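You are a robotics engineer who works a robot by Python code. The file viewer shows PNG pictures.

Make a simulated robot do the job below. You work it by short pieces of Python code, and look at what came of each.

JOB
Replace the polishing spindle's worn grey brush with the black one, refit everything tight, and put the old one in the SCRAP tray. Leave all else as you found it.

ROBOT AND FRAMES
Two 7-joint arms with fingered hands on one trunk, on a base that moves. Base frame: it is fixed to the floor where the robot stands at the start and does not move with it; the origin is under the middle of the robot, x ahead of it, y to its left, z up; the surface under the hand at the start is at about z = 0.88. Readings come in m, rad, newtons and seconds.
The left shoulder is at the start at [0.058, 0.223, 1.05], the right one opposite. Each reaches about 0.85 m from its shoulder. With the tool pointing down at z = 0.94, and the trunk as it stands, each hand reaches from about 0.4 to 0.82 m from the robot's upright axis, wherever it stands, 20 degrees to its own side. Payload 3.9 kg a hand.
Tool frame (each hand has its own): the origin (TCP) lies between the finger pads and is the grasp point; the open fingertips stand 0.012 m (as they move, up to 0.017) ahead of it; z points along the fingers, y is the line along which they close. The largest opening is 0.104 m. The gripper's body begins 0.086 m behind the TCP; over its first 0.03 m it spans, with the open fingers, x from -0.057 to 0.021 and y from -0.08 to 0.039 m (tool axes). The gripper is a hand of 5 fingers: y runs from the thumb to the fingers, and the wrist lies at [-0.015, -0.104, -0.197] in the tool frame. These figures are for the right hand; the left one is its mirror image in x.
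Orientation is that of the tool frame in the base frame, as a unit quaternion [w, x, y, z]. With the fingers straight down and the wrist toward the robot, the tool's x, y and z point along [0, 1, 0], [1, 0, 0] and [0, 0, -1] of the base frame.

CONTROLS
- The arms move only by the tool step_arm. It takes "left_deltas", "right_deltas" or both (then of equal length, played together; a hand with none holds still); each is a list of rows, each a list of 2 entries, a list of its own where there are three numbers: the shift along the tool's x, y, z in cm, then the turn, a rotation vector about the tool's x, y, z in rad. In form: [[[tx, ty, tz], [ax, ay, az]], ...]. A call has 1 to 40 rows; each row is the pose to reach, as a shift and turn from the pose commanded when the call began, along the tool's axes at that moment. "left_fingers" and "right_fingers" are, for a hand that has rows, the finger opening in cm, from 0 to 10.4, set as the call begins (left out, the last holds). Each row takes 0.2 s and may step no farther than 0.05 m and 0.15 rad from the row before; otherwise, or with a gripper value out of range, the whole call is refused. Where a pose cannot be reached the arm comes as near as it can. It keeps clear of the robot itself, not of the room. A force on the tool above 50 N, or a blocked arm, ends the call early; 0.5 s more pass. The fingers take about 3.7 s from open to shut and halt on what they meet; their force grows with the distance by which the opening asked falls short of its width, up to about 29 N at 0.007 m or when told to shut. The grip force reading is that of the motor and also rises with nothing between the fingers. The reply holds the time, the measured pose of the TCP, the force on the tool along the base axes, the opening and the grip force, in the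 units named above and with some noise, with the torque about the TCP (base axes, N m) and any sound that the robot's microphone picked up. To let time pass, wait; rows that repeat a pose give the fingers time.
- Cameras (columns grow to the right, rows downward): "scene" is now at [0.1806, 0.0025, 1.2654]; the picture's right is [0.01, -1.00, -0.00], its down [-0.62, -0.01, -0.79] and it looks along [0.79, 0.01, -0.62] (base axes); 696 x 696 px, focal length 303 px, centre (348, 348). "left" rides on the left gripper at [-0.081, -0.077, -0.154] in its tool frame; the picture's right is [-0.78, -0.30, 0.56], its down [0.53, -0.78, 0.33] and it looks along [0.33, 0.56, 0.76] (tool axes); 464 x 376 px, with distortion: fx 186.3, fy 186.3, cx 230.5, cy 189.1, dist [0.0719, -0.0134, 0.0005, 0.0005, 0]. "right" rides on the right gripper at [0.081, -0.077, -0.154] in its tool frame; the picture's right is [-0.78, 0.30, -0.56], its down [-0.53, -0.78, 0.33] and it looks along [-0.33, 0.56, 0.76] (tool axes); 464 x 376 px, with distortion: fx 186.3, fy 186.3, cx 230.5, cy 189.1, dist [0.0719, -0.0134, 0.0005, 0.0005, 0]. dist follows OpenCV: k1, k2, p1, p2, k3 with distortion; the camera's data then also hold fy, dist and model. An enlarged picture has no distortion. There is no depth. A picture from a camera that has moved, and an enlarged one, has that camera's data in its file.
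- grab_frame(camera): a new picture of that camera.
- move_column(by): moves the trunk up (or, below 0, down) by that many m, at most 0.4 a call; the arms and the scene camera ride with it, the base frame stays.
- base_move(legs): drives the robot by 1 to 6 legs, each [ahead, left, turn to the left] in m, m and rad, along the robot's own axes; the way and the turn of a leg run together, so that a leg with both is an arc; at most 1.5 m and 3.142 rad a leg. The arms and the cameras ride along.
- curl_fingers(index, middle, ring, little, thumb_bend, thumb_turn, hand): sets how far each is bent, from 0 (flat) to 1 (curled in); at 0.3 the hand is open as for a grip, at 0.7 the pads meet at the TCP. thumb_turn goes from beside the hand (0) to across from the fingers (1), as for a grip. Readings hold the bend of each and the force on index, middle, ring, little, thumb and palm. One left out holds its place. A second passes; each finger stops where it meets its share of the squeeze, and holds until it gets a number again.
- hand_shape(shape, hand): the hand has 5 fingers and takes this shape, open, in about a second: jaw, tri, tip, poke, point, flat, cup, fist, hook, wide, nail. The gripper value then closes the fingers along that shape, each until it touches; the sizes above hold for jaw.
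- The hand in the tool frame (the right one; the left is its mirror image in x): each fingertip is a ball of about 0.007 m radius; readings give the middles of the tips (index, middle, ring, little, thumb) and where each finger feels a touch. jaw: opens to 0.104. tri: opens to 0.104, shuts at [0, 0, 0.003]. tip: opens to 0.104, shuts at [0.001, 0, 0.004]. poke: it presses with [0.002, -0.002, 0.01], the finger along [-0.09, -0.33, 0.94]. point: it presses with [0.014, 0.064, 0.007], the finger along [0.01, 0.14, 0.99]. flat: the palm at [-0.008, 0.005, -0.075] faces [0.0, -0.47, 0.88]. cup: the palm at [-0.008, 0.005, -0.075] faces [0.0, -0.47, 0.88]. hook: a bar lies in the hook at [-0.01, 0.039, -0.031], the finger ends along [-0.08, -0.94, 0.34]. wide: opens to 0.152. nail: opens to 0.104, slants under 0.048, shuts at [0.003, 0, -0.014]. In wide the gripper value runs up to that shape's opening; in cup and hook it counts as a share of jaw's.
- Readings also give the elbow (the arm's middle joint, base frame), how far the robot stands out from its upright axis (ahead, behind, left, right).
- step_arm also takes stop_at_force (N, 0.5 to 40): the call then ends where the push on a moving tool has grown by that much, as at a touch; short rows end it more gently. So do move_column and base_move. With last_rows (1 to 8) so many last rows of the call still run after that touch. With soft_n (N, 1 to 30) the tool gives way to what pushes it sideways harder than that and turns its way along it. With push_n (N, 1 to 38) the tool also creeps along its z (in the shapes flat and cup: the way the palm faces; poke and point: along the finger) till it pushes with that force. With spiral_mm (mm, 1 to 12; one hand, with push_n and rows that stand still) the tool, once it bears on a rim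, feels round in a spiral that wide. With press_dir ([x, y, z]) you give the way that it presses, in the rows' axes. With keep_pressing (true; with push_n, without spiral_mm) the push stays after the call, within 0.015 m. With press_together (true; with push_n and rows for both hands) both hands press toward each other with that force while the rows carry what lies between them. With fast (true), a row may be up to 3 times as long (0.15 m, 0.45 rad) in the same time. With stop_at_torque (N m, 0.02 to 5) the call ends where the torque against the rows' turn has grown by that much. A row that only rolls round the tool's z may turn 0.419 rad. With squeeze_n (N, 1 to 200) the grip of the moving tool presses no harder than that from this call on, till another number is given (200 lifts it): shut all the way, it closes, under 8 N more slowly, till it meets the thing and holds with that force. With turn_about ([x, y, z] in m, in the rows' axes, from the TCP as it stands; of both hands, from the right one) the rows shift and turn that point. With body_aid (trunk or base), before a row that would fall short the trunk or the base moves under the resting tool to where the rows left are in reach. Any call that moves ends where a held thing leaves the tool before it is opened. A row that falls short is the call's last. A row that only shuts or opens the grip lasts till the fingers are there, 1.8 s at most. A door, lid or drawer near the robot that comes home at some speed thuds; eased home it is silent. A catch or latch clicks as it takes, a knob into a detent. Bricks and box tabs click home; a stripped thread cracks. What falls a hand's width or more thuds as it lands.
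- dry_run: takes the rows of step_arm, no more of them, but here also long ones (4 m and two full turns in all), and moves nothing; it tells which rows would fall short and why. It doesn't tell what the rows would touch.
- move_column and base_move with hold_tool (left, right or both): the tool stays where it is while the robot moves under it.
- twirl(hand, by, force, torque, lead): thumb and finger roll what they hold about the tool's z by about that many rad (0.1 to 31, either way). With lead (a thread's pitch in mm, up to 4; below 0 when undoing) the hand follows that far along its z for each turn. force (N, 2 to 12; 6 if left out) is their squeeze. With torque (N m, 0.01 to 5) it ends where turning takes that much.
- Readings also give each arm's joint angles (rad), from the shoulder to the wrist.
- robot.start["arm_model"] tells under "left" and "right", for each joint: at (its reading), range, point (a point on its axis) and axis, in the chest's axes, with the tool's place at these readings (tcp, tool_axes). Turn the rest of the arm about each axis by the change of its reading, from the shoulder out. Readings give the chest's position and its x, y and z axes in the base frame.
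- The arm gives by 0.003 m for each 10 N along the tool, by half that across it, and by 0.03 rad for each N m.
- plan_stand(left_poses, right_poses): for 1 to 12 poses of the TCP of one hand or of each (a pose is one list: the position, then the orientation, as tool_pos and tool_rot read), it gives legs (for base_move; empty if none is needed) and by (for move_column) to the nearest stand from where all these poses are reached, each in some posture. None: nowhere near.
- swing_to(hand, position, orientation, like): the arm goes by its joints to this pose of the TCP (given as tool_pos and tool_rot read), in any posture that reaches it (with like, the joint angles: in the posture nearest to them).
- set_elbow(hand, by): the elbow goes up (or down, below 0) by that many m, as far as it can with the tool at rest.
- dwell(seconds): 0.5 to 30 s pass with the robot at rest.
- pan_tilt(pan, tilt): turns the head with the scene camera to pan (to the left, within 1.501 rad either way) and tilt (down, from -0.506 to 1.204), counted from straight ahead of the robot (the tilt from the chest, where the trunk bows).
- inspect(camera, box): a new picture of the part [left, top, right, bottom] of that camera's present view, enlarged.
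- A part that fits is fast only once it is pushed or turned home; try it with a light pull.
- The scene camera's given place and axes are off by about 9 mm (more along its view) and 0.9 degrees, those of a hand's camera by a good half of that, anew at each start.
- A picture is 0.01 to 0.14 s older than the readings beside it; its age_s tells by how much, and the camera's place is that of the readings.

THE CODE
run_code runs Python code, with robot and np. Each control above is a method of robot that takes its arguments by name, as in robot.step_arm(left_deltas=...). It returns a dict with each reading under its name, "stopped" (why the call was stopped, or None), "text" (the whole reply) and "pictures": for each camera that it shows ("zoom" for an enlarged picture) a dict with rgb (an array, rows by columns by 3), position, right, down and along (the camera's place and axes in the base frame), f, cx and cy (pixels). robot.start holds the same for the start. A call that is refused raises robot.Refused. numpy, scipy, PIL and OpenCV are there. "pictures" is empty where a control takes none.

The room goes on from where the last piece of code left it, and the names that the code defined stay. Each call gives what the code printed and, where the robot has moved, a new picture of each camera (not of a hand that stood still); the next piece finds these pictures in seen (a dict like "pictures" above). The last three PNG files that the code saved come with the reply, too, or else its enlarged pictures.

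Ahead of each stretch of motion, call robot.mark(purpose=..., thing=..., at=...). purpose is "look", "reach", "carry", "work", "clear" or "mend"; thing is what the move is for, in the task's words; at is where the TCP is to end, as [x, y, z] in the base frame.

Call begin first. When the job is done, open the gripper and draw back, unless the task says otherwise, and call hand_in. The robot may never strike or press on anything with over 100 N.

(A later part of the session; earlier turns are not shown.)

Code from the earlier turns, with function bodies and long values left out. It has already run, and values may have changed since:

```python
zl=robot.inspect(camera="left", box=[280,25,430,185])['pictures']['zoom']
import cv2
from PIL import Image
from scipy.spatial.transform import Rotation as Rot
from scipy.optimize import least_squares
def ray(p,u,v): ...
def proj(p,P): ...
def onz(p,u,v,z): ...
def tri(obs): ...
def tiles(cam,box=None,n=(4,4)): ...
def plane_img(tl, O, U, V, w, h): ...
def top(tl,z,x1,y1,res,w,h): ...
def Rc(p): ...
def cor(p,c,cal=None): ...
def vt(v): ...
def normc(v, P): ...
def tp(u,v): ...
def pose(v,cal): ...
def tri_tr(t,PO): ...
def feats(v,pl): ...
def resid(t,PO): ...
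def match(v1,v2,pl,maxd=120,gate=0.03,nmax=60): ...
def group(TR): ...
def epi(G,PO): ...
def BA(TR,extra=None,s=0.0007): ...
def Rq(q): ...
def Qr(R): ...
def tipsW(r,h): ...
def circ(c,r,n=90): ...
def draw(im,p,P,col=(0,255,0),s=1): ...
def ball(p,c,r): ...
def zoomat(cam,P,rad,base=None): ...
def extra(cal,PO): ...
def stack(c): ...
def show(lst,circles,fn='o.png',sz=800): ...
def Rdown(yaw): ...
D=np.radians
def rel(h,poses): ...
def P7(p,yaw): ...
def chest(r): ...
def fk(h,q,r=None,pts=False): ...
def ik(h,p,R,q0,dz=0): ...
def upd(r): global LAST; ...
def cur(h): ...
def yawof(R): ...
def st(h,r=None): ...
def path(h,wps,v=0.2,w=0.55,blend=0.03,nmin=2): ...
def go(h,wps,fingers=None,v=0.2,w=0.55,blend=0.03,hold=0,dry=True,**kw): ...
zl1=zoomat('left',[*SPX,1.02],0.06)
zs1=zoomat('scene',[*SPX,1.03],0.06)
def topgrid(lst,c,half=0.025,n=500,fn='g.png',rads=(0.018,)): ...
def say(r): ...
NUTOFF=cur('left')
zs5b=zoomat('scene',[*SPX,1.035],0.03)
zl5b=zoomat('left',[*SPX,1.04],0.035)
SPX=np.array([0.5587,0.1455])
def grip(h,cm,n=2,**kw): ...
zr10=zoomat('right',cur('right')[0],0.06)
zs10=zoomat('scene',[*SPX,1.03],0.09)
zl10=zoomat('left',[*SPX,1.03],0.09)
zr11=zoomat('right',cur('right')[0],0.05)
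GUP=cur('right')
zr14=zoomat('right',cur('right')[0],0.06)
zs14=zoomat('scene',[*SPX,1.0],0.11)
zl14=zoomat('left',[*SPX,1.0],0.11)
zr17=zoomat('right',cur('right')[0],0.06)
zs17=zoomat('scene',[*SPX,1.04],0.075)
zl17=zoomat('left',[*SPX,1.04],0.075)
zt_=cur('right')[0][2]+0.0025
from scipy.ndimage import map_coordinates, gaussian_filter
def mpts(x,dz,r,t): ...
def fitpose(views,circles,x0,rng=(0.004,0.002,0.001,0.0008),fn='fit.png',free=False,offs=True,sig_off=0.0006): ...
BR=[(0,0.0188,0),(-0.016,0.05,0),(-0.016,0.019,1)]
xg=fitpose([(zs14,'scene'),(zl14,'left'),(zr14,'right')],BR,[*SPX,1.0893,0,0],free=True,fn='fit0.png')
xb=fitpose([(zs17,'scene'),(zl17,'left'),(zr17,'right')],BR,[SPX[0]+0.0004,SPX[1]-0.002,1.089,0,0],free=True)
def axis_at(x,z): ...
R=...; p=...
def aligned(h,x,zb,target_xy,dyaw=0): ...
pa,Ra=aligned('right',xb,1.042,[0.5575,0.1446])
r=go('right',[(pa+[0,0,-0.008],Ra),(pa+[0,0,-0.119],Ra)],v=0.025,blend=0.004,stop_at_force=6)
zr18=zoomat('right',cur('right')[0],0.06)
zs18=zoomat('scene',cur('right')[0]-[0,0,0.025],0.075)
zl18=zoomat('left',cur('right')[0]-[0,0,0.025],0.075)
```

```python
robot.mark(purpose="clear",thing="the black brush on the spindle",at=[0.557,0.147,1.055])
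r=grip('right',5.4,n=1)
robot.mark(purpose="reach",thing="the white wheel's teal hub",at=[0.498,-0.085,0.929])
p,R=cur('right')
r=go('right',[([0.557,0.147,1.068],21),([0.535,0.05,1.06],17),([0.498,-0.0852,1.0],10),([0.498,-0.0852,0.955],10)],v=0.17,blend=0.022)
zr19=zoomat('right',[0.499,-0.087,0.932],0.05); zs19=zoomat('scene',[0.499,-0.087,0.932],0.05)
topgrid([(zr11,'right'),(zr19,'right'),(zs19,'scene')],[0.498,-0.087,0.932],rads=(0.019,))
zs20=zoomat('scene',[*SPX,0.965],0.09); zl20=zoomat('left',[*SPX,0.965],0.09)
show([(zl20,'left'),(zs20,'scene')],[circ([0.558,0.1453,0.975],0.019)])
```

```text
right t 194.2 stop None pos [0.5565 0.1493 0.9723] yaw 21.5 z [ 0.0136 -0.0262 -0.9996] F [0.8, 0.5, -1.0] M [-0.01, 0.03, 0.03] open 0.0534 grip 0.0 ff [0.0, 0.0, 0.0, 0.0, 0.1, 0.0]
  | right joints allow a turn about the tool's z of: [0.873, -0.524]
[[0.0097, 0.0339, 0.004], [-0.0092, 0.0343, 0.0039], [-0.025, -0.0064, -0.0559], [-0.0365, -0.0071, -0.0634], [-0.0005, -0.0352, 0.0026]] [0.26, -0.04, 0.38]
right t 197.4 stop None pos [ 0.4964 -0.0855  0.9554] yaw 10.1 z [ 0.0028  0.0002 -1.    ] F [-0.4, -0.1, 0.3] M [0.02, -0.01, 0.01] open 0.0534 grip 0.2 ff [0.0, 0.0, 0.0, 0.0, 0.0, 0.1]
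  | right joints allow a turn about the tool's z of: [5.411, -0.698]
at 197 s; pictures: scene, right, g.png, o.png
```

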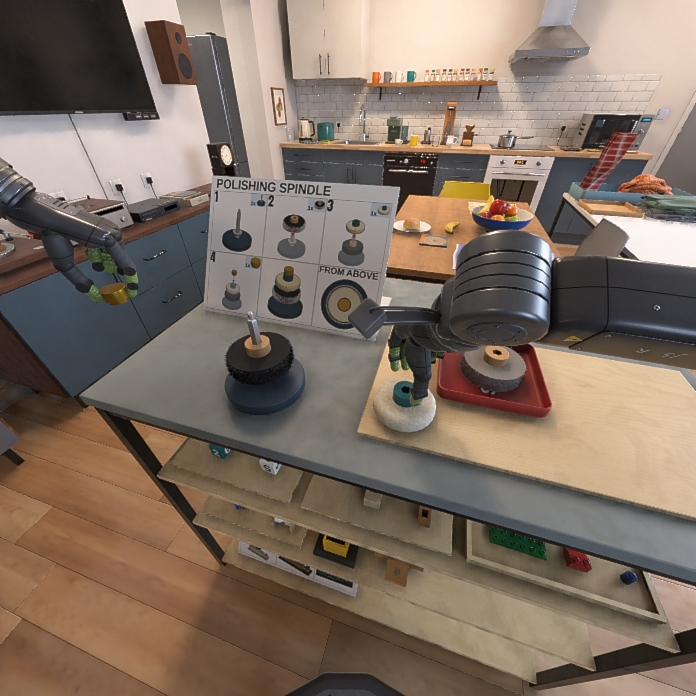

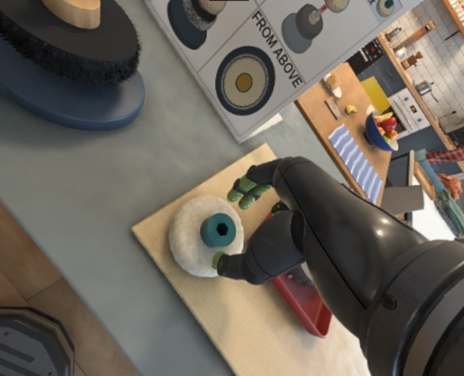

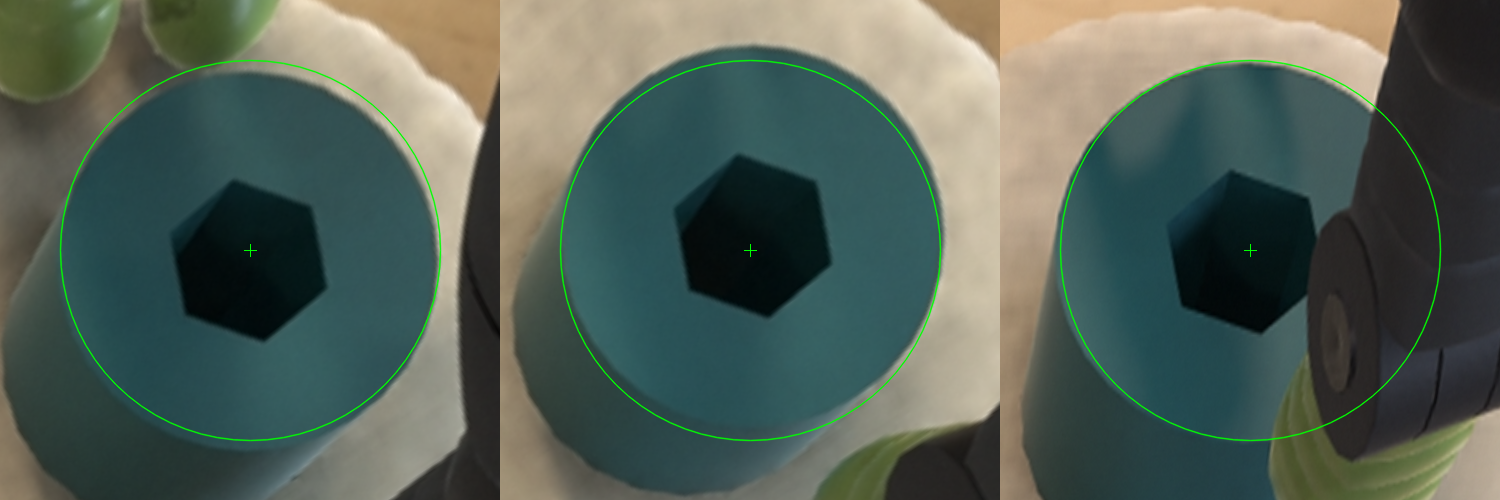

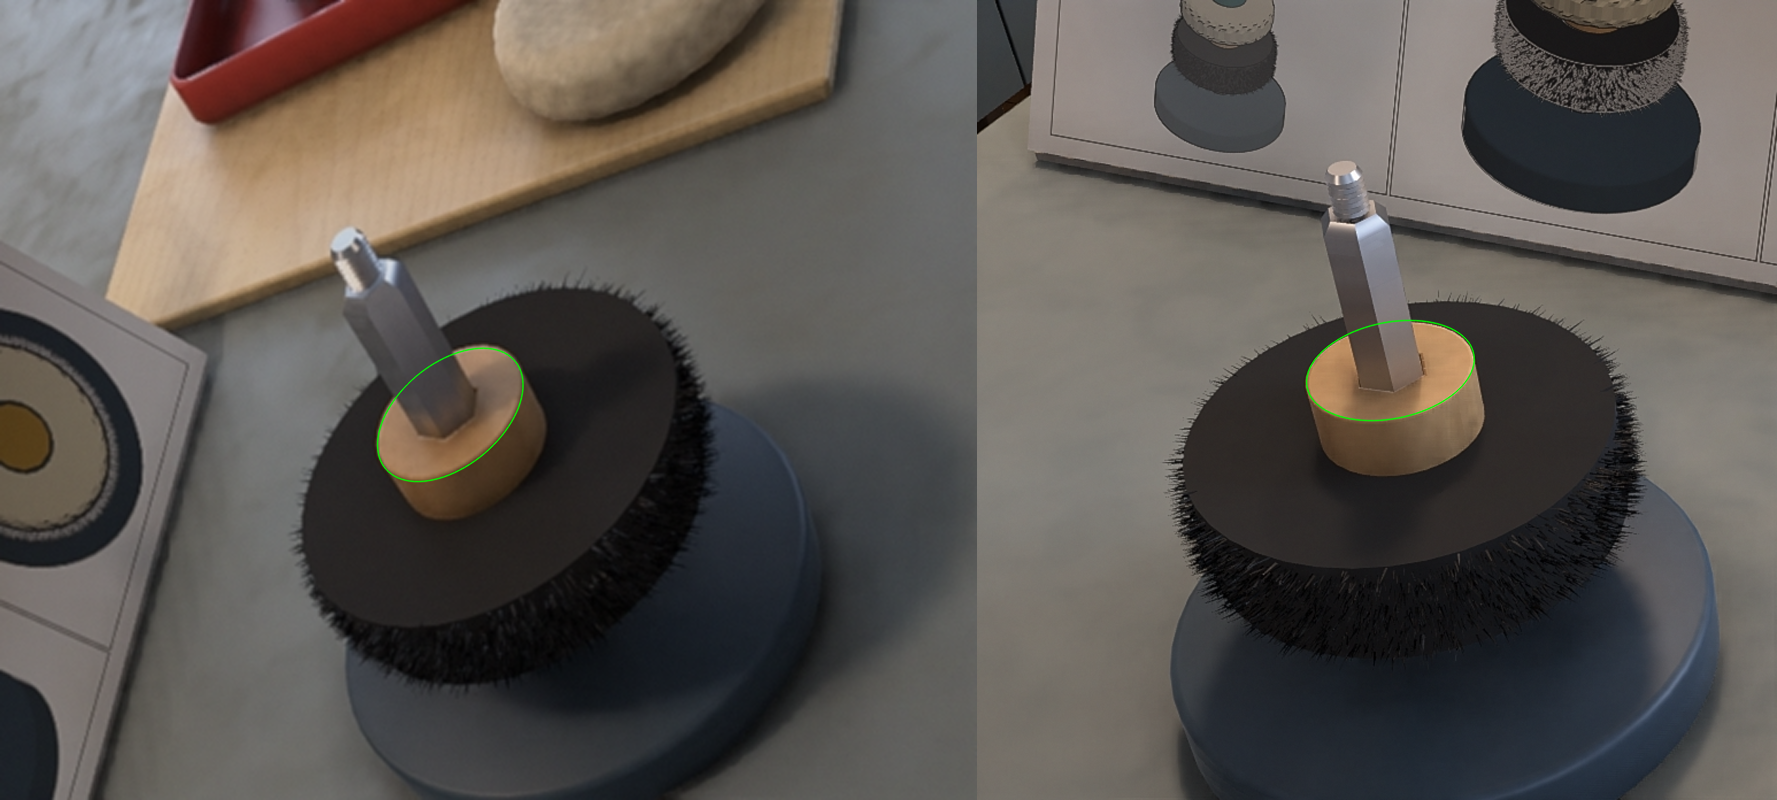

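```python
r=go('right',[([0.4988,-0.0865,0.9288],10)],v=0.07)
r=grip('right',0,n=3,squeeze_n=16)
assert r['right_opening']>0.026 and r['right_grasp_force']>8
robot.mark(purpose="carry",thing="the white wheel, back onto the spindle",at=[0.557,0.1464,1.017])
p,R=cur('right')
r=go('right',[(p+[0,0,0.11],R),([0.525,0.02,1.086],15),([0.5572,0.1458,1.085],19.3)],v=0.17,blend=0.05)
zr21=zoomat('right',cur('right')[0],0.04); zs21=zoomat('scene',[*SPX,1.045],0.075); zl21=zoomat('left',[*SPX,1.045],0.075)
WH=[(0,0.0189,0),(-0.018,0.019,1)]
xw0=fitpose([(zs10,'scene'),(zl10,'left'),(zr10,'right')],WH,[0.558,0.145,1.089,0,0],free=True,fn=None)
xw=fitpose([(zs21,'scene'),(zl21,'left'),(zr21,'right')],WH,[0.558,0.145,cur('right')[0][2]+0.003,0,0],free=True)
print(axis_at(xw0,1.042),axis_at(xw,1.042))
topgrid([(zs21,'scene'),(zl21,'left'),(zr21,'right')],[*SPX,xw[2]],rads=(0.019,))
show([(zl21,'left'),(zs21,'scene')],[circ([*SPX,xw[2]],0.019),circ([*SPX,0.975],0.019),np.array([[*SPX,0.975],[*SPX,1.1]])])
```

```text
right t 198.7 stop None pos [ 0.4987 -0.0869  0.9293] yaw 10.0 z [-0.0072  0.0008 -1.    ] F [-1.1, 0.3, -0.1] M [-0.01, 0.04, 0.01] open 0.0534 grip 0.2 ff [0.0, 0.0, 0.1, 0.0, 0.0, 0.0]
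  | right joints allow a turn about the tool's z of: [5.411, -0.698]
right t 200.8 stop None pos [ 0.4986 -0.0871  0.9291] yaw 10.0 z [-0.0072  0.0008 -1.    ] F [-0.5, -1.1, -0.3] M [0.0, -0.04, 0.01] open 0.0285 grip 15.8 ff [7.7, 8.6, 0.0, 0.0, 16.3, 0.1]
  | right joints allow a turn about the tool's z of: [5.411, -0.698]
[[0.0093, 0.0205, 0.0039], [-0.0087, 0.0198, 0.0039], [-0.0245, -0.007, -0.0631], [-0.0362, -0.008, -0.0676], [0.0, -0.0253, 0.0035]] [-0.11, -0.03, -0.04]
right t 203.8 stop None pos [0.5579 0.1465 1.085 ] yaw 19.1 z [ 0.0009 -0.0056 -1.    ] F [0.1, -0.3, -1.1] M [-0.02, 0.0, -0.01] open 0.0279 grip 15.7 ff [7.3, 9.2, 0.1, 0.1, 15.9, 0.1]
  | right joints allow a turn about the tool's z of: [0.524, -0.524]
pos [0.5581 0.1441 1.089 ] tilt deg [-0.4537  0.0602] dims [-0.      0.0001  0.0002  0.0001] offs [-0.0003 -0.0003  0.0006  0.0005  0.0008  0.0003] inl 374 / 408
pos [0.5578 0.1459 1.0885] tilt deg [1.4349 1.6148] dims [-0.      0.0001  0.0002  0.0001] offs [-0.0002  0.0003 -0.0001  0.      0.0003  0.0001] inl 393 / 425
[0.5581 0.1437 1.042 ] [0.5565 0.1471 1.042 ]
at 204 s; pictures: scene, right, g.png, o.png
```

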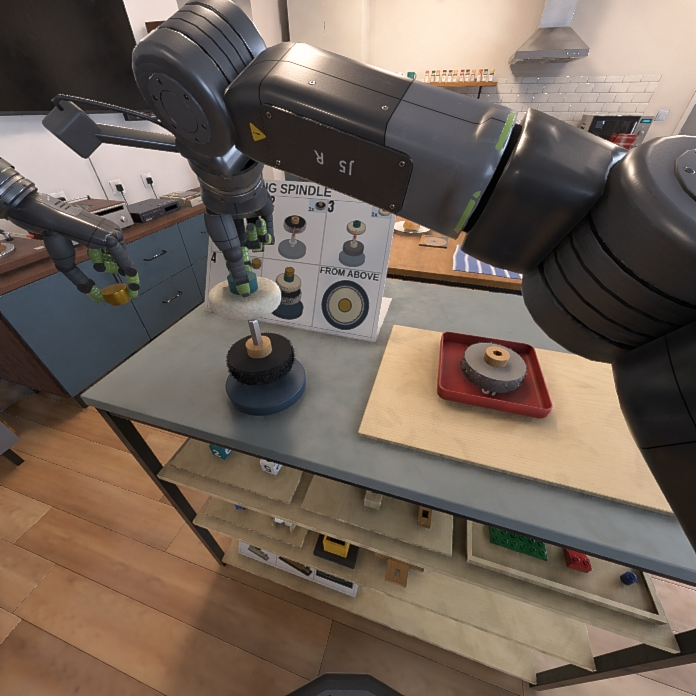

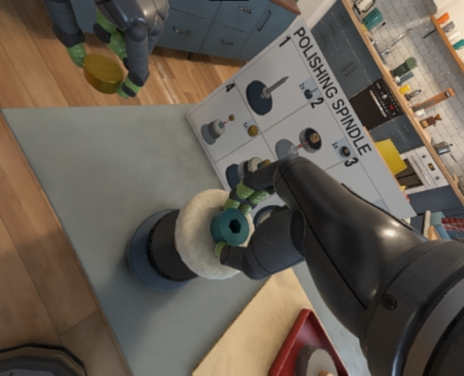

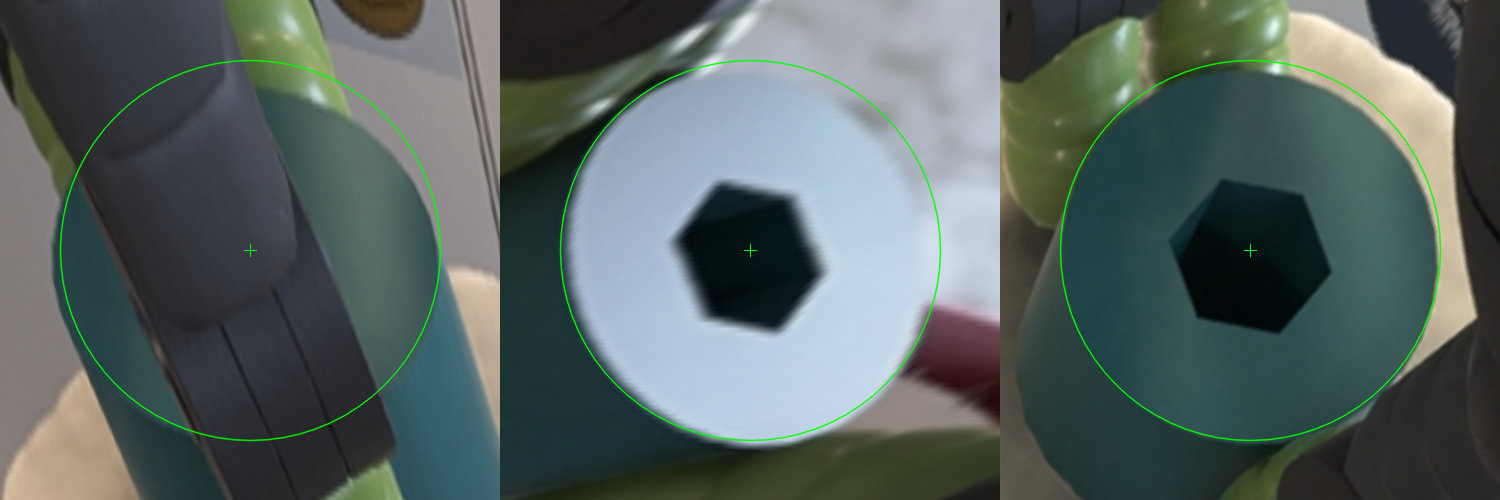

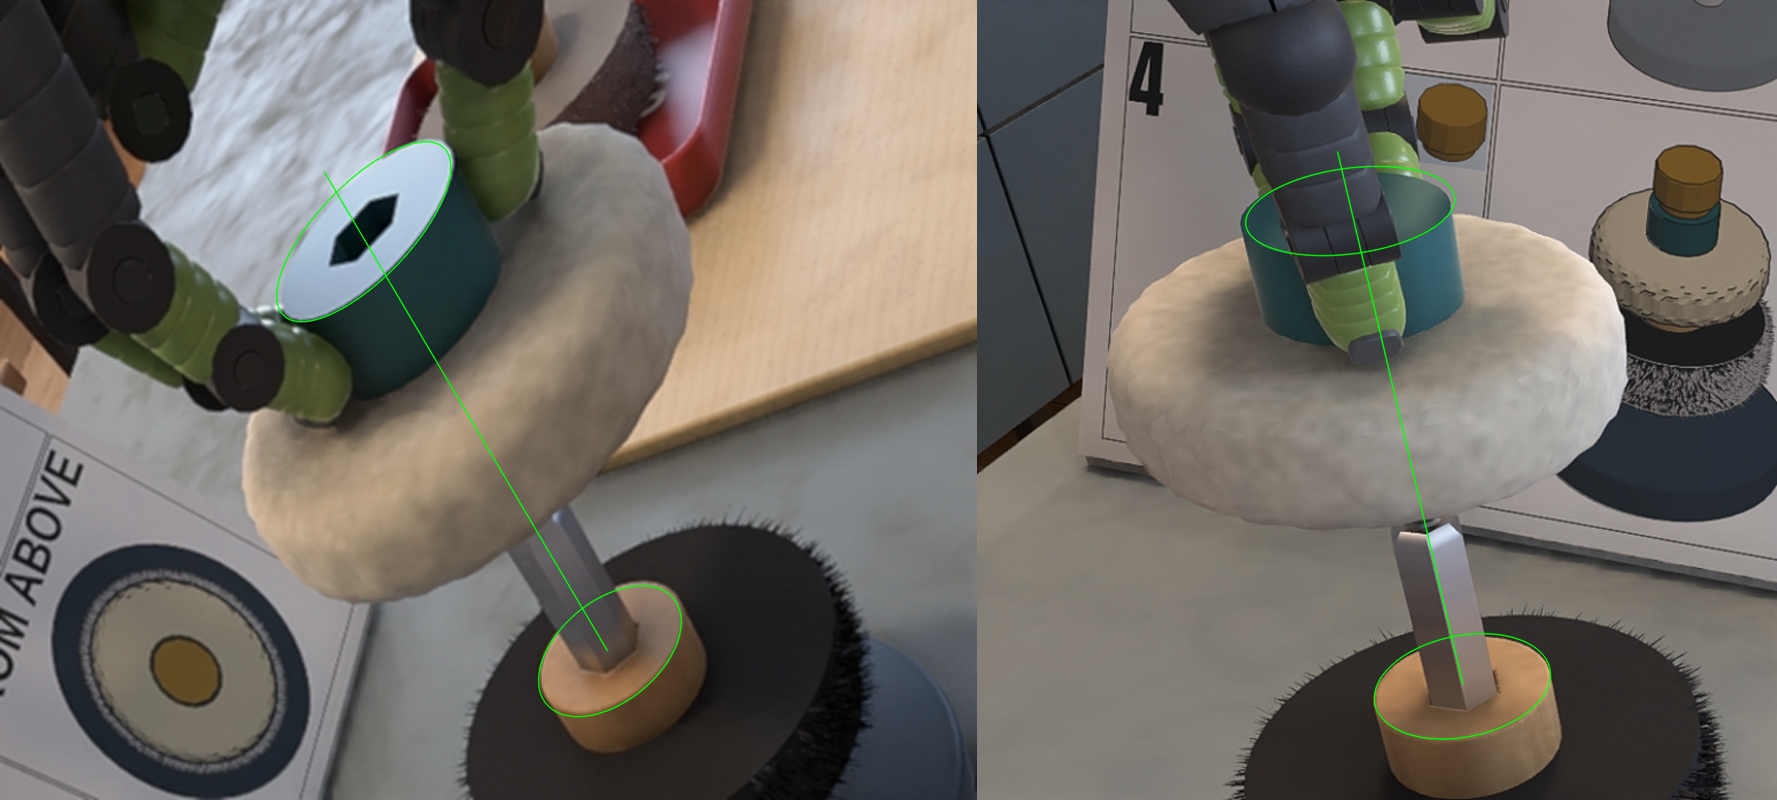

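```python
pa,Ra=aligned('right',xw,1.043,[0.5582,0.1453]); print(pa)
r=go('right',[(pa+[0,0,-0.009],Ra),(pa+[0,0,-0.073],Ra)],v=0.025,blend=0.004,stop_at_force=6)
zr22=zoomat('right',cur('right')[0],0.04); zs22=zoomat('scene',cur('right')[0]-[0,0,0.015],0.06); zl22=zoomat('left',cur('right')[0]-[0,0,0.015],0.06)
xw2=fitpose([(zs22,'scene'),(zl22,'left'),(zr22,'right')],WH,[0.558,0.145,cur('right')[0][2]+0.0034,0,0])
show([(zl22,'left'),(zs22,'scene')],[circ([*SPX,1.0206],0.019)])
```

```text
[0.5584 0.1458 1.085 ]
right t 208.0 stop stopped in row 18 (right hand): the force on the tool changed by as much as was asked; the commanded pose now lies on the row's line, as far along as the tool got pos [0.5589 0.1467 1.0168] yaw 19.0 z [ 0.0281 -0.0225 -0.9994] F [0.5, -0.6, 0.6] M [0.02, 0.06, -0.03] open 0.0282 grip 15.7 ff [7.1, 9.7, 0.1, 0.0, 16.3, 0.0]
  | right joints allow a turn about the tool's z of: [0.698, -0.524]
  | stopped in row 18 (right hand): the force on the tool changed by as much as was asked; the commanded pose now lies on the row's line, as far along as the tool got
pos [0.5575 0.1451 1.0209] tilt deg [-0.0368 -0.4223] dims [-0.  0.  0. -0.] offs [-0.0004 -0.0002 -0.0008 -0.     -0.0005  0.0008] inl 413 / 454
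at 208 s; pictures: scene, right, o.png
```

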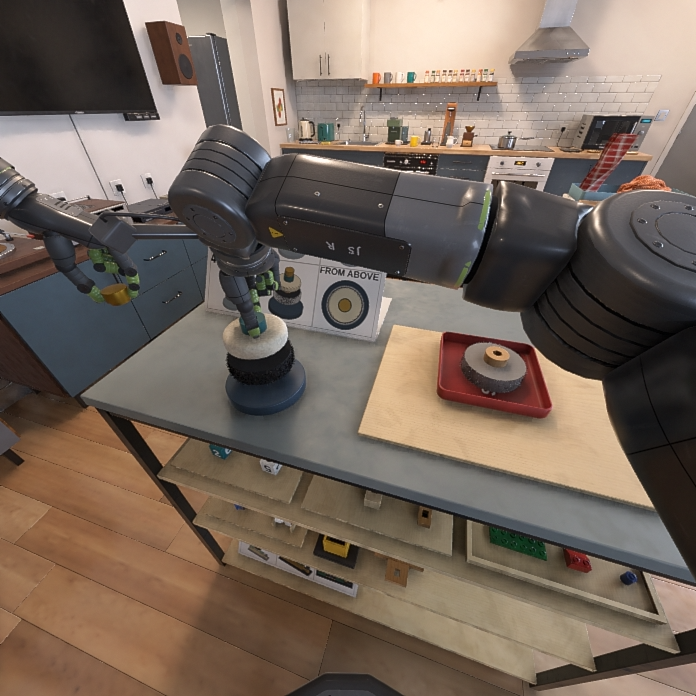

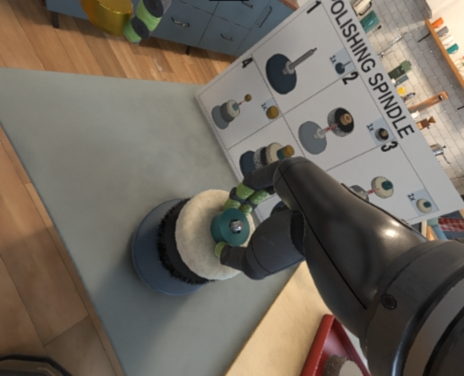

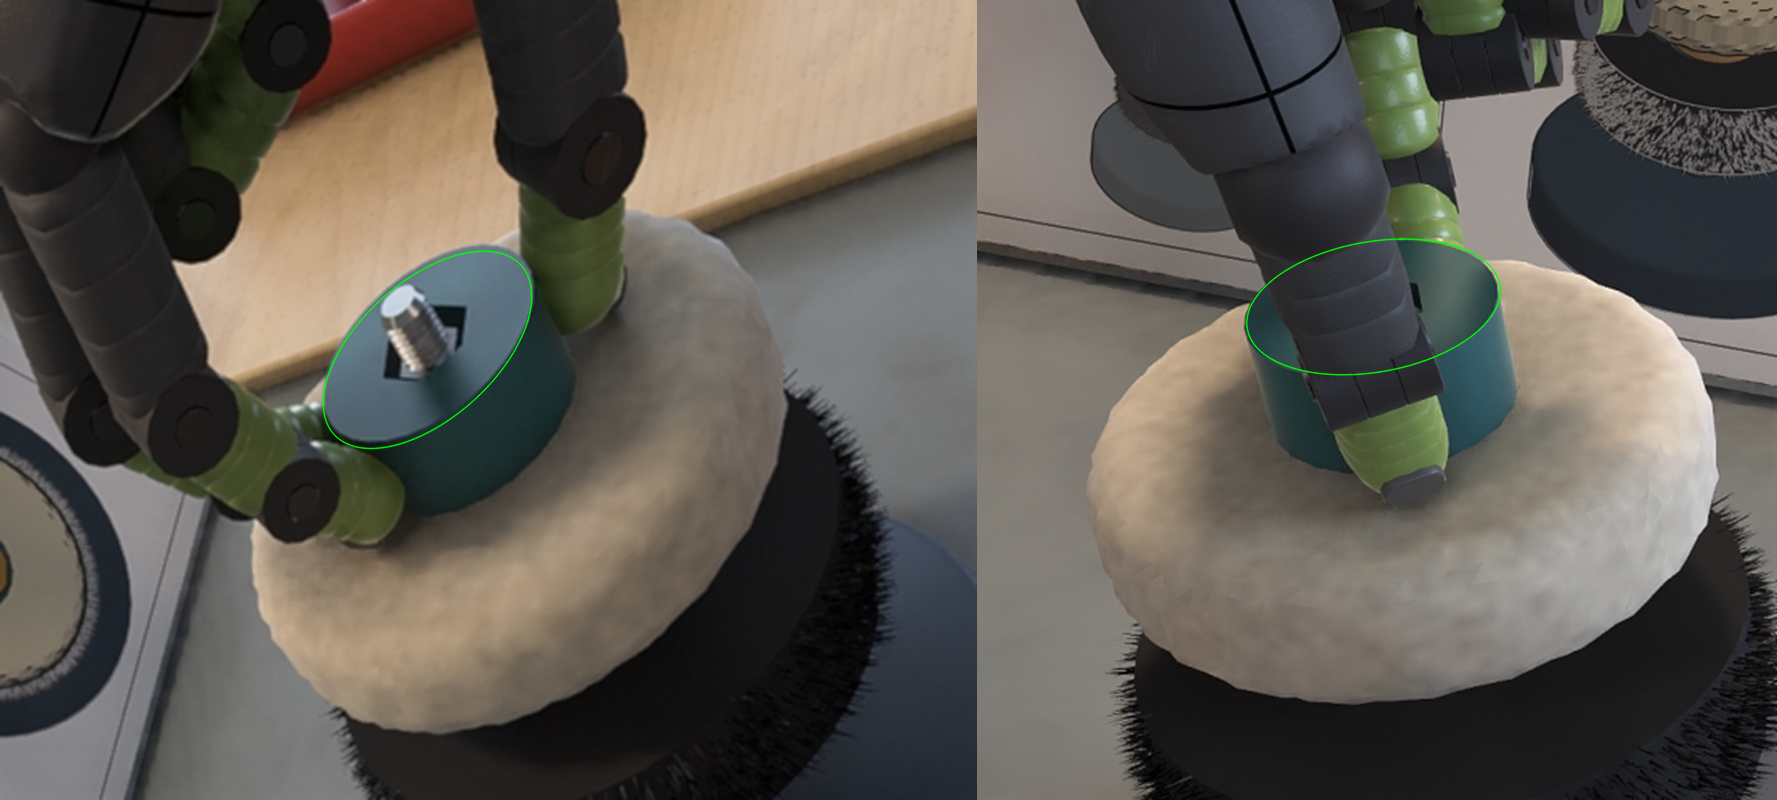

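```python
robot.mark(purpose="clear",thing="the white wheel on the spindle",at=[0.49,-0.11,1.06])
r=grip('right',5.6,n=1)
p,R=cur('right')
r=go('right',[(p+[0,0,0.05],20),([0.49,-0.11,1.06],36)],v=0.17,blend=0.02)
def fitnut(views,x0,phi0=None,fn='nut.png',rng=(0.002,0.0012,0.0007,0.0005),sig_off=0.0008):
    V=[(cor(z,c),gaussian_filter(np.log(z['rgb'].astype(float)+12),(1.2,1.2,0))) for z,c in views]; nv=len(V)
    t=np.linspace(0,2*np.pi,144,endpoint=False)+0.01
    CI=[(-0.0004,0.0178,0,1),(-0.0157,0.018,1,1),(-0.021,0.0145,1,0)]
    def pr(x,iv,ic,t):
        dz,r,mode,poly=CI[ic]; dz+=x[6+2*ic]; r+=x[7+2*ic]
        if poly: r=r*np.cos(np.pi/12)/np.cos(t%(np.pi/6)-np.pi/12)
        p=V[iv][0]; o=x[12+2*iv:14+2*iv]
        return proj(p,mpts(x,dz,r,t+x[5])+o[0]*p['right']+o[1]*p['down'])
    best=None
    for ph in ([phi0] if phi0 is not None else D([0,10,20])):
        x=np.r_[x0,ph,np.zeros(6+2*nv)]
        for rg in rng:
            ob=[]
            for iv,(p,im) in enumerate(V):
                sc=p['f']/((x[:3]-p['position'])@p['along']); H,W=im.shape[:2]; d=p['position']-x[:3]
                for ic,(dz,r,mode,poly) in enumerate(CI):
                    tt=t
                    if mode: tt=t[np.cos(t+x[5]-np.arctan2(d[1],d[0]))>0.15]
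                    if ic==2 and d[2]>np.linalg.norm(d[:2]): continue
                    q=pr(x,iv,ic,tt); tg=pr(x,iv,ic,tt+0.005)-q; n=np.stack([tg[:,1],-tg[:,0]],1); n/=np.linalg.norm(n,axis=1)[:,None]
                    s=np.arange(-rg*sc-1,rg*sc+1.01,0.25); S=q[:,None]+s[None,:,None]*n[:,None]
                    pf=np.stack([map_coordinates(im[...,k],[S[...,1]-0.5,S[...,0]-0.5],order=1,mode='nearest') for k in range(3)],-1)
                    g=gaussian_filter(np.linalg.norm(np.gradient(pf,axis=1),axis=2)*4,(0,2)); k=g.argmax(1)
                    e=S[np.arange(len(tt)),k]; ok=(g.max(1)>0.04)&(k>2)&(k<len(s)-3)&(e[:,0]>2)&(e[:,0]<W-2)&(e[:,1]>2)&(e[:,1]<H-2)
                    if ok.any(): ob.append((iv,ic,tt[ok],e[ok],n[ok],sc))
            sg=np.array([1e-6,1e-4,1e-4,1e-4,2e-4,3e-4])
            def f(x,w=1): return np.r_[np.concatenate([((pr(x,iv,ic,tt)-e)*n).sum(1)/sc/0.0003 for iv,ic,tt,e,n,sc in ob])*w,x[6:12]/sg,x[12:]/sig_off]
            m=sum(len(o[2]) for o in ob)
            for c in (rg/0.0006,0.7):
                w=1/np.sqrt(1+(f(x)[:m]/c)**2); x=least_squares(f,x,args=(w,),x_scale=np.r_[[1e-3]*3,0.02,0.02,0.05,[1e-3]*(6+2*nv)]).x
        e=f(x)[:m]; score=(abs(e)<0.6).sum()
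        if best is None or score>best[0]: best=(score,m,x,ob)
    score,m,x,ob=best
    print('nut',x[:3],'tilt',np.degrees(x[3:5]),'phi',np.degrees(x[5])%30,'dims',x[6:12],'offs',x[12:],score,m)
    ims=[]
    for iv,(p,_) in enumerate(V):
        s=560/p['rgb'].shape[0]; im=cv2.resize(p['rgb'],None,fx=s,fy=s,interpolation=cv2.INTER_CUBIC)
        for ic in range(3): cv2.polylines(im,[np.round((pr(x,iv,ic,t)*s-0.5)*16).astype(np.int32)],True,(0,255,0),1,cv2.LINE_AA,4)
        ims.append(im)
    if fn: Image.fromarray(np.hstack(ims)).save(fn)
    return x[:6]
pl_,Rl_=cur('left'); st('left')
zl23=zoomat('left',pl_+[0,0,-0.005],0.035); zs23=zoomat('scene',pl_+[0,0,-0.005],0.035)
xn=fitnut([(zs23,'scene'),(zl23,'left')],[*(pl_+[0,0,0.0055]),D(-3),0])
print('in tool',Rl_.T@(xn[:3]-pl_),Rl_.T@Rot.from_rotvec([xn[3],xn[4],0]).as_matrix()[:,2])
xn0=fitnut([(zs5b,'scene'),(zl5b,'left')],[0.5575,0.146,1.053,0,0],fn='nut0.png')
print('in tool',NUTOFF[1].T@(xn0[:3]-NUTOFF[0]),NUTOFF[1].T@Rot.from_rotvec([xn0[3],xn0[4],0]).as_matrix()[:,2])
xs0=fitnut([(zs1,'scene'),(zl1,'left'),(zl,'left')],[*SPX,1.0415,0,0],fn=None)
```

```text
right t 209.7 stop None pos [0.5584 0.147  1.0172] yaw 19.0 z [ 0.0281 -0.0225 -0.9994] F [0.1, -1.0, -0.3] M [-0.03, 0.01, 0.0] open 0.0562 grip 0.0 ff [0.0, 0.0, 0.0, 0.1, 0.6, 0.0]
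  | right joints allow a turn about the tool's z of: [0.698, -0.524]
[[0.009, 0.0348, 0.0035], [-0.0094, 0.0348, 0.0038], [-0.0249, -0.0071, -0.0561], [-0.0363, -0.0075, -0.0619], [-0.0001, -0.0356, 0.0029]] [0.57, -0.03, 0.64]
right t 212.7 stop None pos [ 0.4902 -0.1105  1.0598] yaw 36.1 z [-0.0001 -0.0089 -1.    ] F [-0.5, 0.6, -0.7] M [-0.01, -0.02, 0.01] open 0.0556 grip 0.0 ff [0.1, 0.1, 0.0, 0.1, 0.0, 0.0]
  | right joints allow a turn about the tool's z of: [2.793, -0.175]
left t 212.7 stop None pos [0.5909 0.3579 1.0431] yaw -69.7 z [ 0.0059  0.0011 -1.    ] F [-0.1, -0.8, -1.0] M [0.01, -0.01, 0.02] open 0.0235 grip 29.3 ff [29.7, 0.1, 0.1, 0.0, 28.9, 0.0]
nut [0.5915 0.3579 1.0505] tilt [-1.8263 -1.224 ] phi 3.5027579942119464 dims [ 0.     -0.0002 -0.0001  0.     -0.0006 -0.0001] offs [-0.0008  0.0001 -0.0005 -0.0002] 225 311
in tool [ 0.0006  0.0002 -0.0074] [-0.0031 -0.0362 -0.9993]
nut [0.5569 0.1447 1.0553] tilt [ 1.8857 -0.2477] phi 20.47709696716246 dims [ 0.     -0.0002 -0.0002  0.0001 -0.0007 -0.0001] offs [ 0.0003  0.0004  0.0004 -0.0005] 225 293
in tool [ 0.0024 -0.0015 -0.0066] [ 0.0063 -0.0302 -0.9995]
nut [0.5573 0.1457 1.0431] tilt [-0.0456 -0.6047] phi 19.523408148574614 dims [ 0.     -0.0001 -0.0001  0.0001 -0.0003 -0.    ] offs [ 0.0005 -0.0001 -0.     -0.0002 -0.0003  0.0003] 501 669
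at 213 s; pictures: scene, right, nut.png, nut0.png
```

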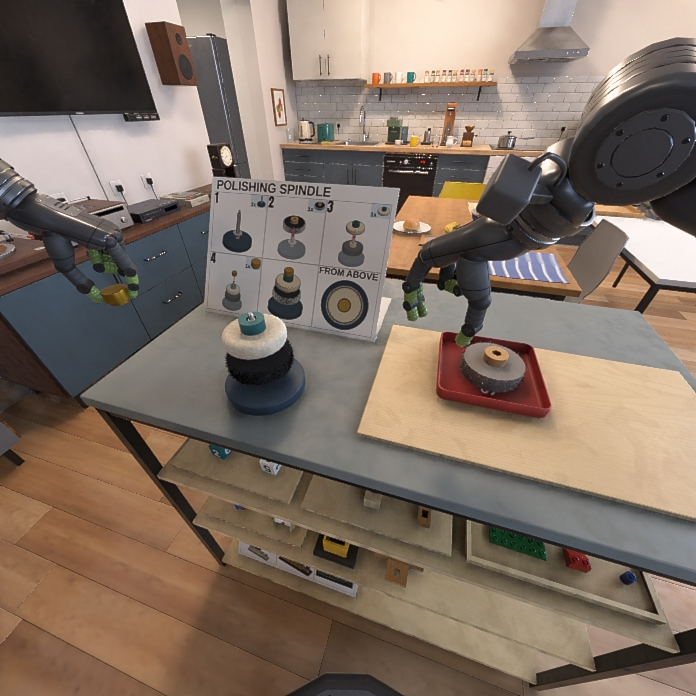

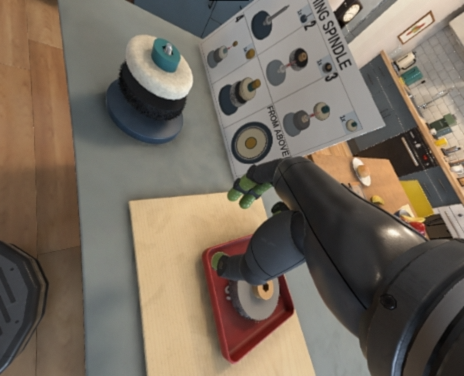

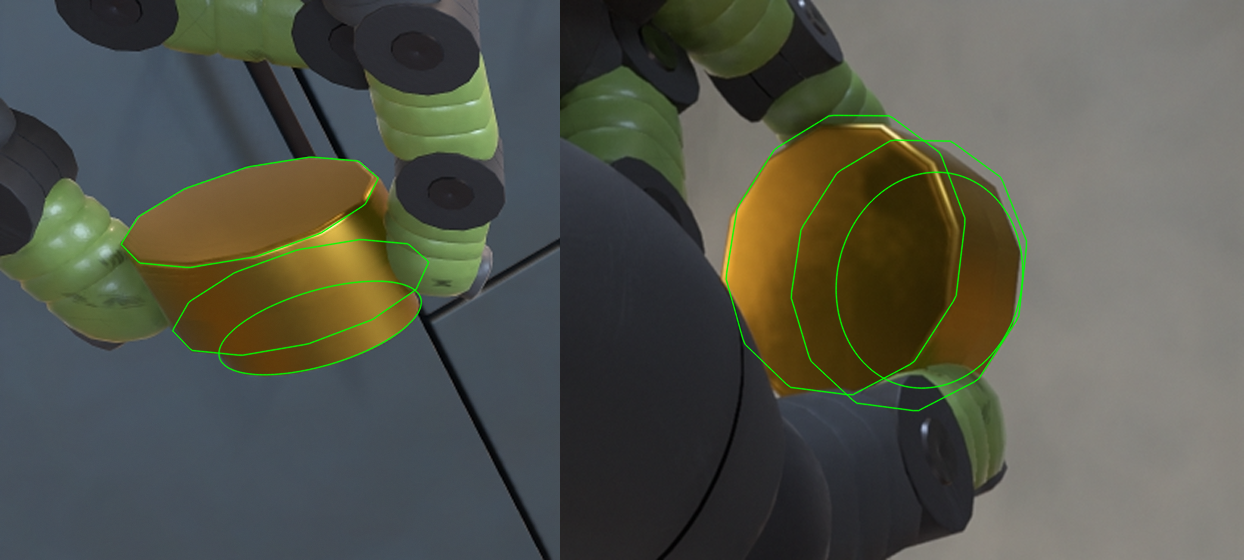

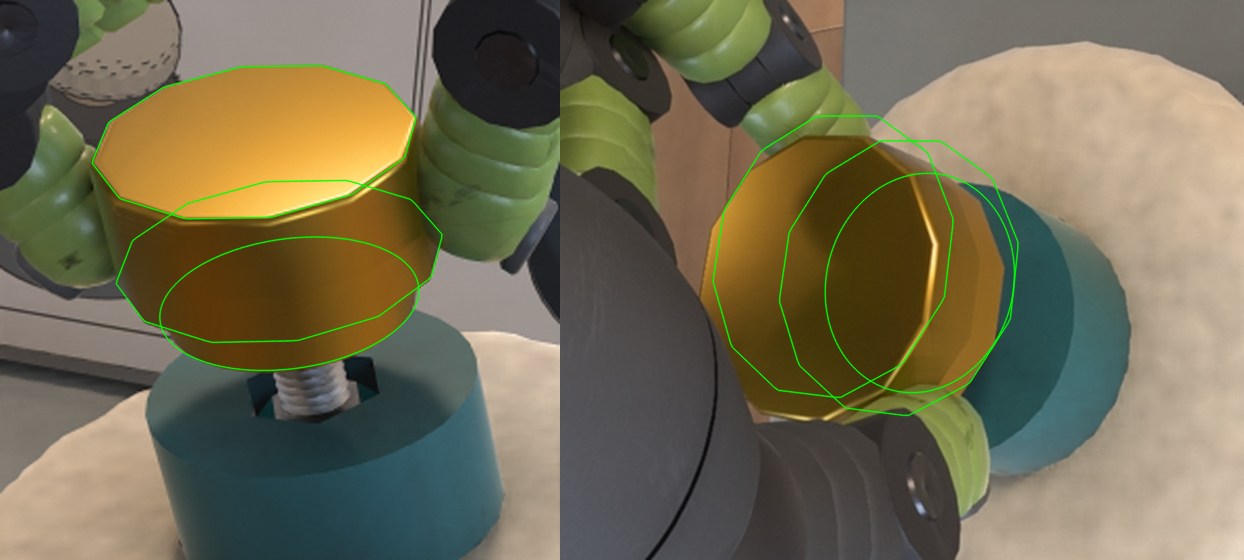

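```python
zs24=zoomat('scene',[*SPX,1.03],0.04); zr24=zoomat('right',[*SPX,1.03],0.04)
robot.mark(purpose="carry",thing="the gold nut, onto the spindle's stud",at=[0.559,0.146,1.041])
r=go('left',[([0.575,0.25,1.068],15),([0.5592,0.1458,1.054],85)],v=0.15,w=0.68,blend=0.05,squeeze_n=12)
print(r['left_fingertips'],r['left_joint angles'])
pl_,Rl_=cur('left')
zl25=zoomat('left',[*SPX,1.04],0.04); zs25=zoomat('scene',[*SPX,1.035],0.04); zr25=zoomat('right',[*SPX,1.035],0.04)
show([(zs25,'scene'),(zl25,'left'),(zr25,'right')],[circ([*SPX,pl_[2]+0.005],0.0178),circ([*SPX,1.0206],0.019)],sz=560)
```

```text
left t 218.3 stop None pos [0.5591 0.1465 1.0559] yaw 85.0 z [-0.006   0.0003 -1.    ] F [0.2, 0.3, -2.2] M [0.01, -0.02, 0.02] open 0.027 grip 12.1 ff [12.4, 0.0, 0.0, 0.0, 12.0, 0.0]
  | left joints allow a turn about the tool's z of: [3.665, -0.349]
[[-0.0009, 0.0216, 0.0048], [0.0079, -0.0029, -0.0584], [0.0252, -0.0054, -0.0651], [0.0371, -0.0052, -0.0701], [-0.0004, -0.0237, 0.0025]] [2.44, 0.14, -2.142, 1.178, 1.876, -1.922, 2.206]
at 218 s; pictures: scene, left, o.png
```

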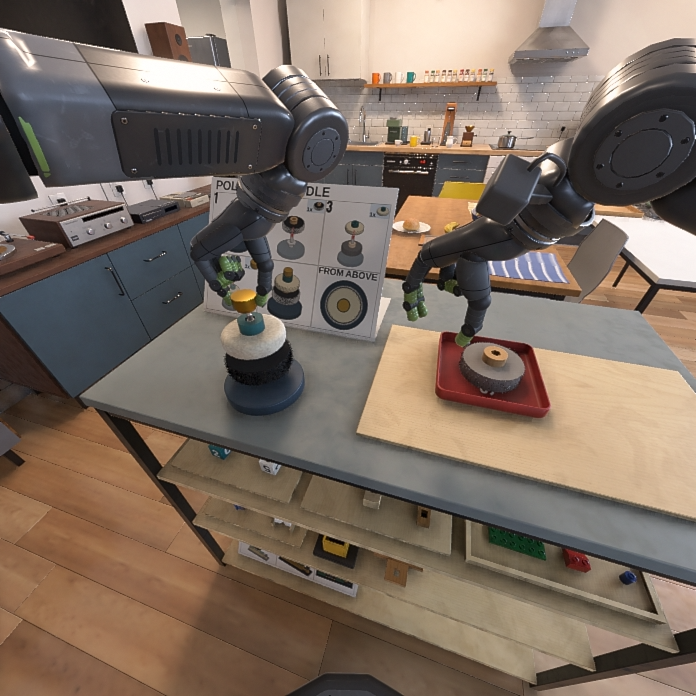

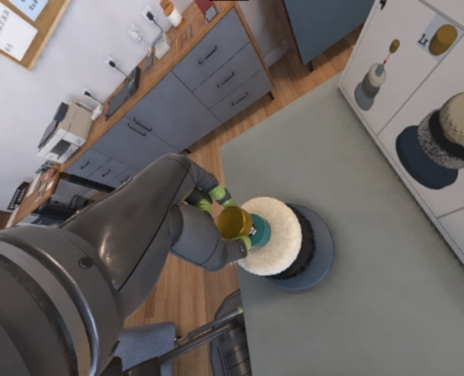

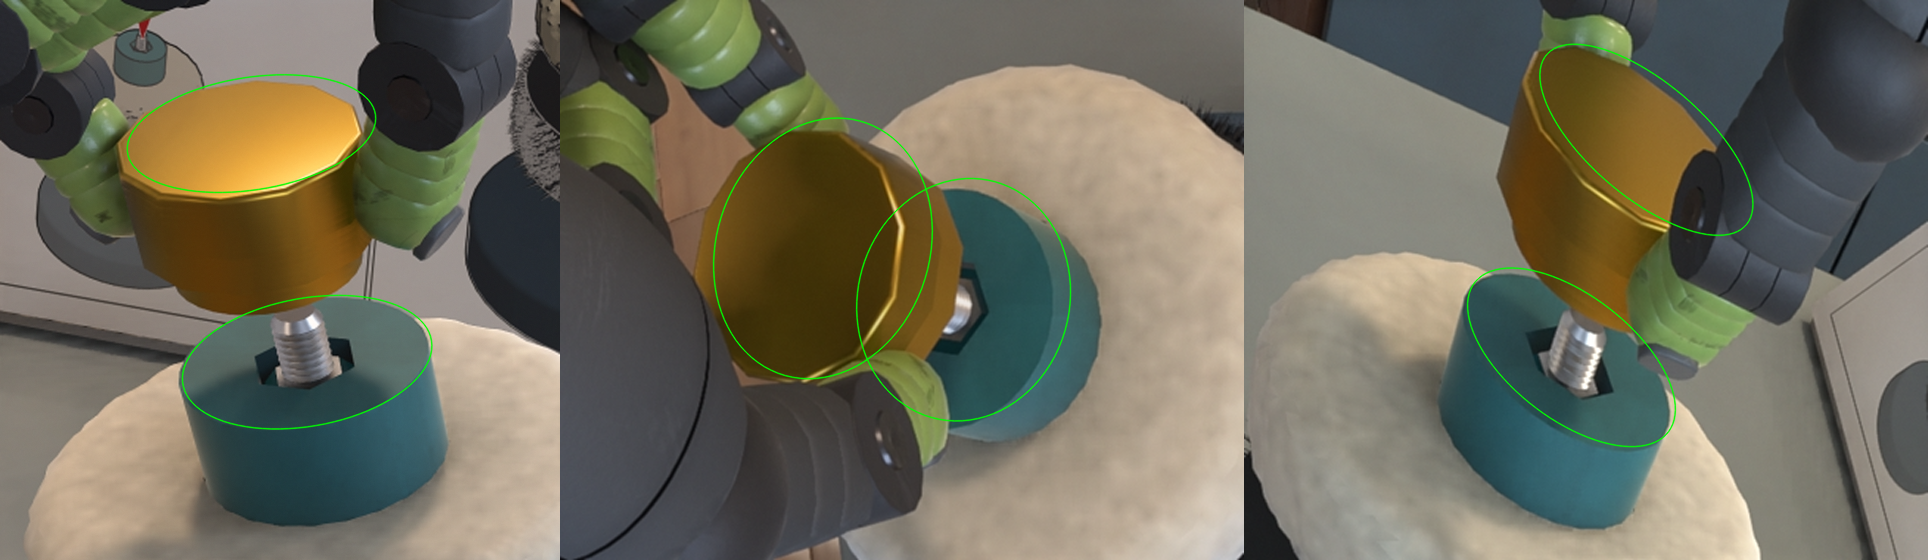

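```python
def register(z,cam,uv,c=None,r=0.0189):
    """shift the camera so that the circle at c fits; uv: rough centre in the 560-px picture"""
    c=np.r_[SPX,1.0206] if c is None else c
    z=dict(z); p=cor(z,cam); s=560/z['rgb'].shape[0]; sc=p['f']/((c-p['position'])@p['along'])
    im=gaussian_filter(np.log(z['rgb'].astype(float)+12),(1.2,1.2,0))
    q0=proj(p,circ(c,r,120)); tg=np.gradient(q0,axis=0); n=np.stack([tg[:,1],-tg[:,0]],1); n/=np.linalg.norm(n,axis=1)[:,None]
    d=np.array(uv)/s-proj(p,c)[0] if uv is not None else np.zeros(2)
    for rg in (0.0015,0.001,0.0006):
        ss=np.arange(-rg*sc,rg*sc,0.25); S=(q0+d)[:,None]+ss[None,:,None]*n[:,None]
        pf=np.stack([map_coordinates(im[...,k],[S[...,1]-0.5,S[...,0]-0.5],order=1,mode='nearest') for k in range(3)],-1)
        g=gaussian_filter(np.linalg.norm(np.gradient(pf,axis=1),axis=2)*4,(0,2)); k=g.argmax(1); ok=(k>1)&(k<len(ss)-2)&(g.max(1)>0.03)
        d=d+least_squares(lambda e:n[ok]@e-ss[k][ok],[0,0],loss='cauchy',f_scale=0.0002*sc).x
    z['position']=z['position']-(d[0]*p['right']+d[1]*p['down'])/sc; print(cam,'shift mm',d/sc*1000)
    return z
vs=[(register(zs25,'scene',(305,363)),'scene'),(register(zl25,'left',(386,311)),'left'),(register(zr25,'right',(324,360)),'right')]
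obs=[(cor(z,c),u*z['rgb'].shape[0]/560,v*z['rgb'].shape[0]/560) for (z,c),(u,v) in zip(vs,((240,138),(238,256),(384,138)))]
c0,e=tri(obs); print(c0,e)
xn=fitnut(vs,[*c0,0,0],sig_off=0.0002)
print('bottom',axis_at(xn,xn[2]-0.0215)[:2]-SPX,'top',xn[:2]-SPX)
print('in tool',Rl_.T@(xn[:3]-pl_),Rl_.T@Rot.from_rotvec([xn[3],xn[4],0]).as_matrix()[:,2])
```

```text
scene shift mm [-0.5766  0.2625]
left shift mm [-2.7174  1.4934]
right shift mm [-0.9577  0.9966]
[0.5576 0.1467 1.0602] [0.0005, 0.001, 0.0011]
nut [0.5576 0.1467 1.0607] tilt [ 1.2076 -2.2156] phi 6.570107731149019 dims [ 0.     -0.0003 -0.0001  0.0001 -0.0006 -0.0001] offs [ 0.0001 -0.      0.0001  0.      0.     -0.0001] 427 558
bottom [-0.0003  0.0017] top [-0.0011  0.0012]
in tool [ 0.0016  0.0001 -0.0048] [ 0.0426 -0.0247 -0.9988]
at 218 s; pictures: nut.png
```

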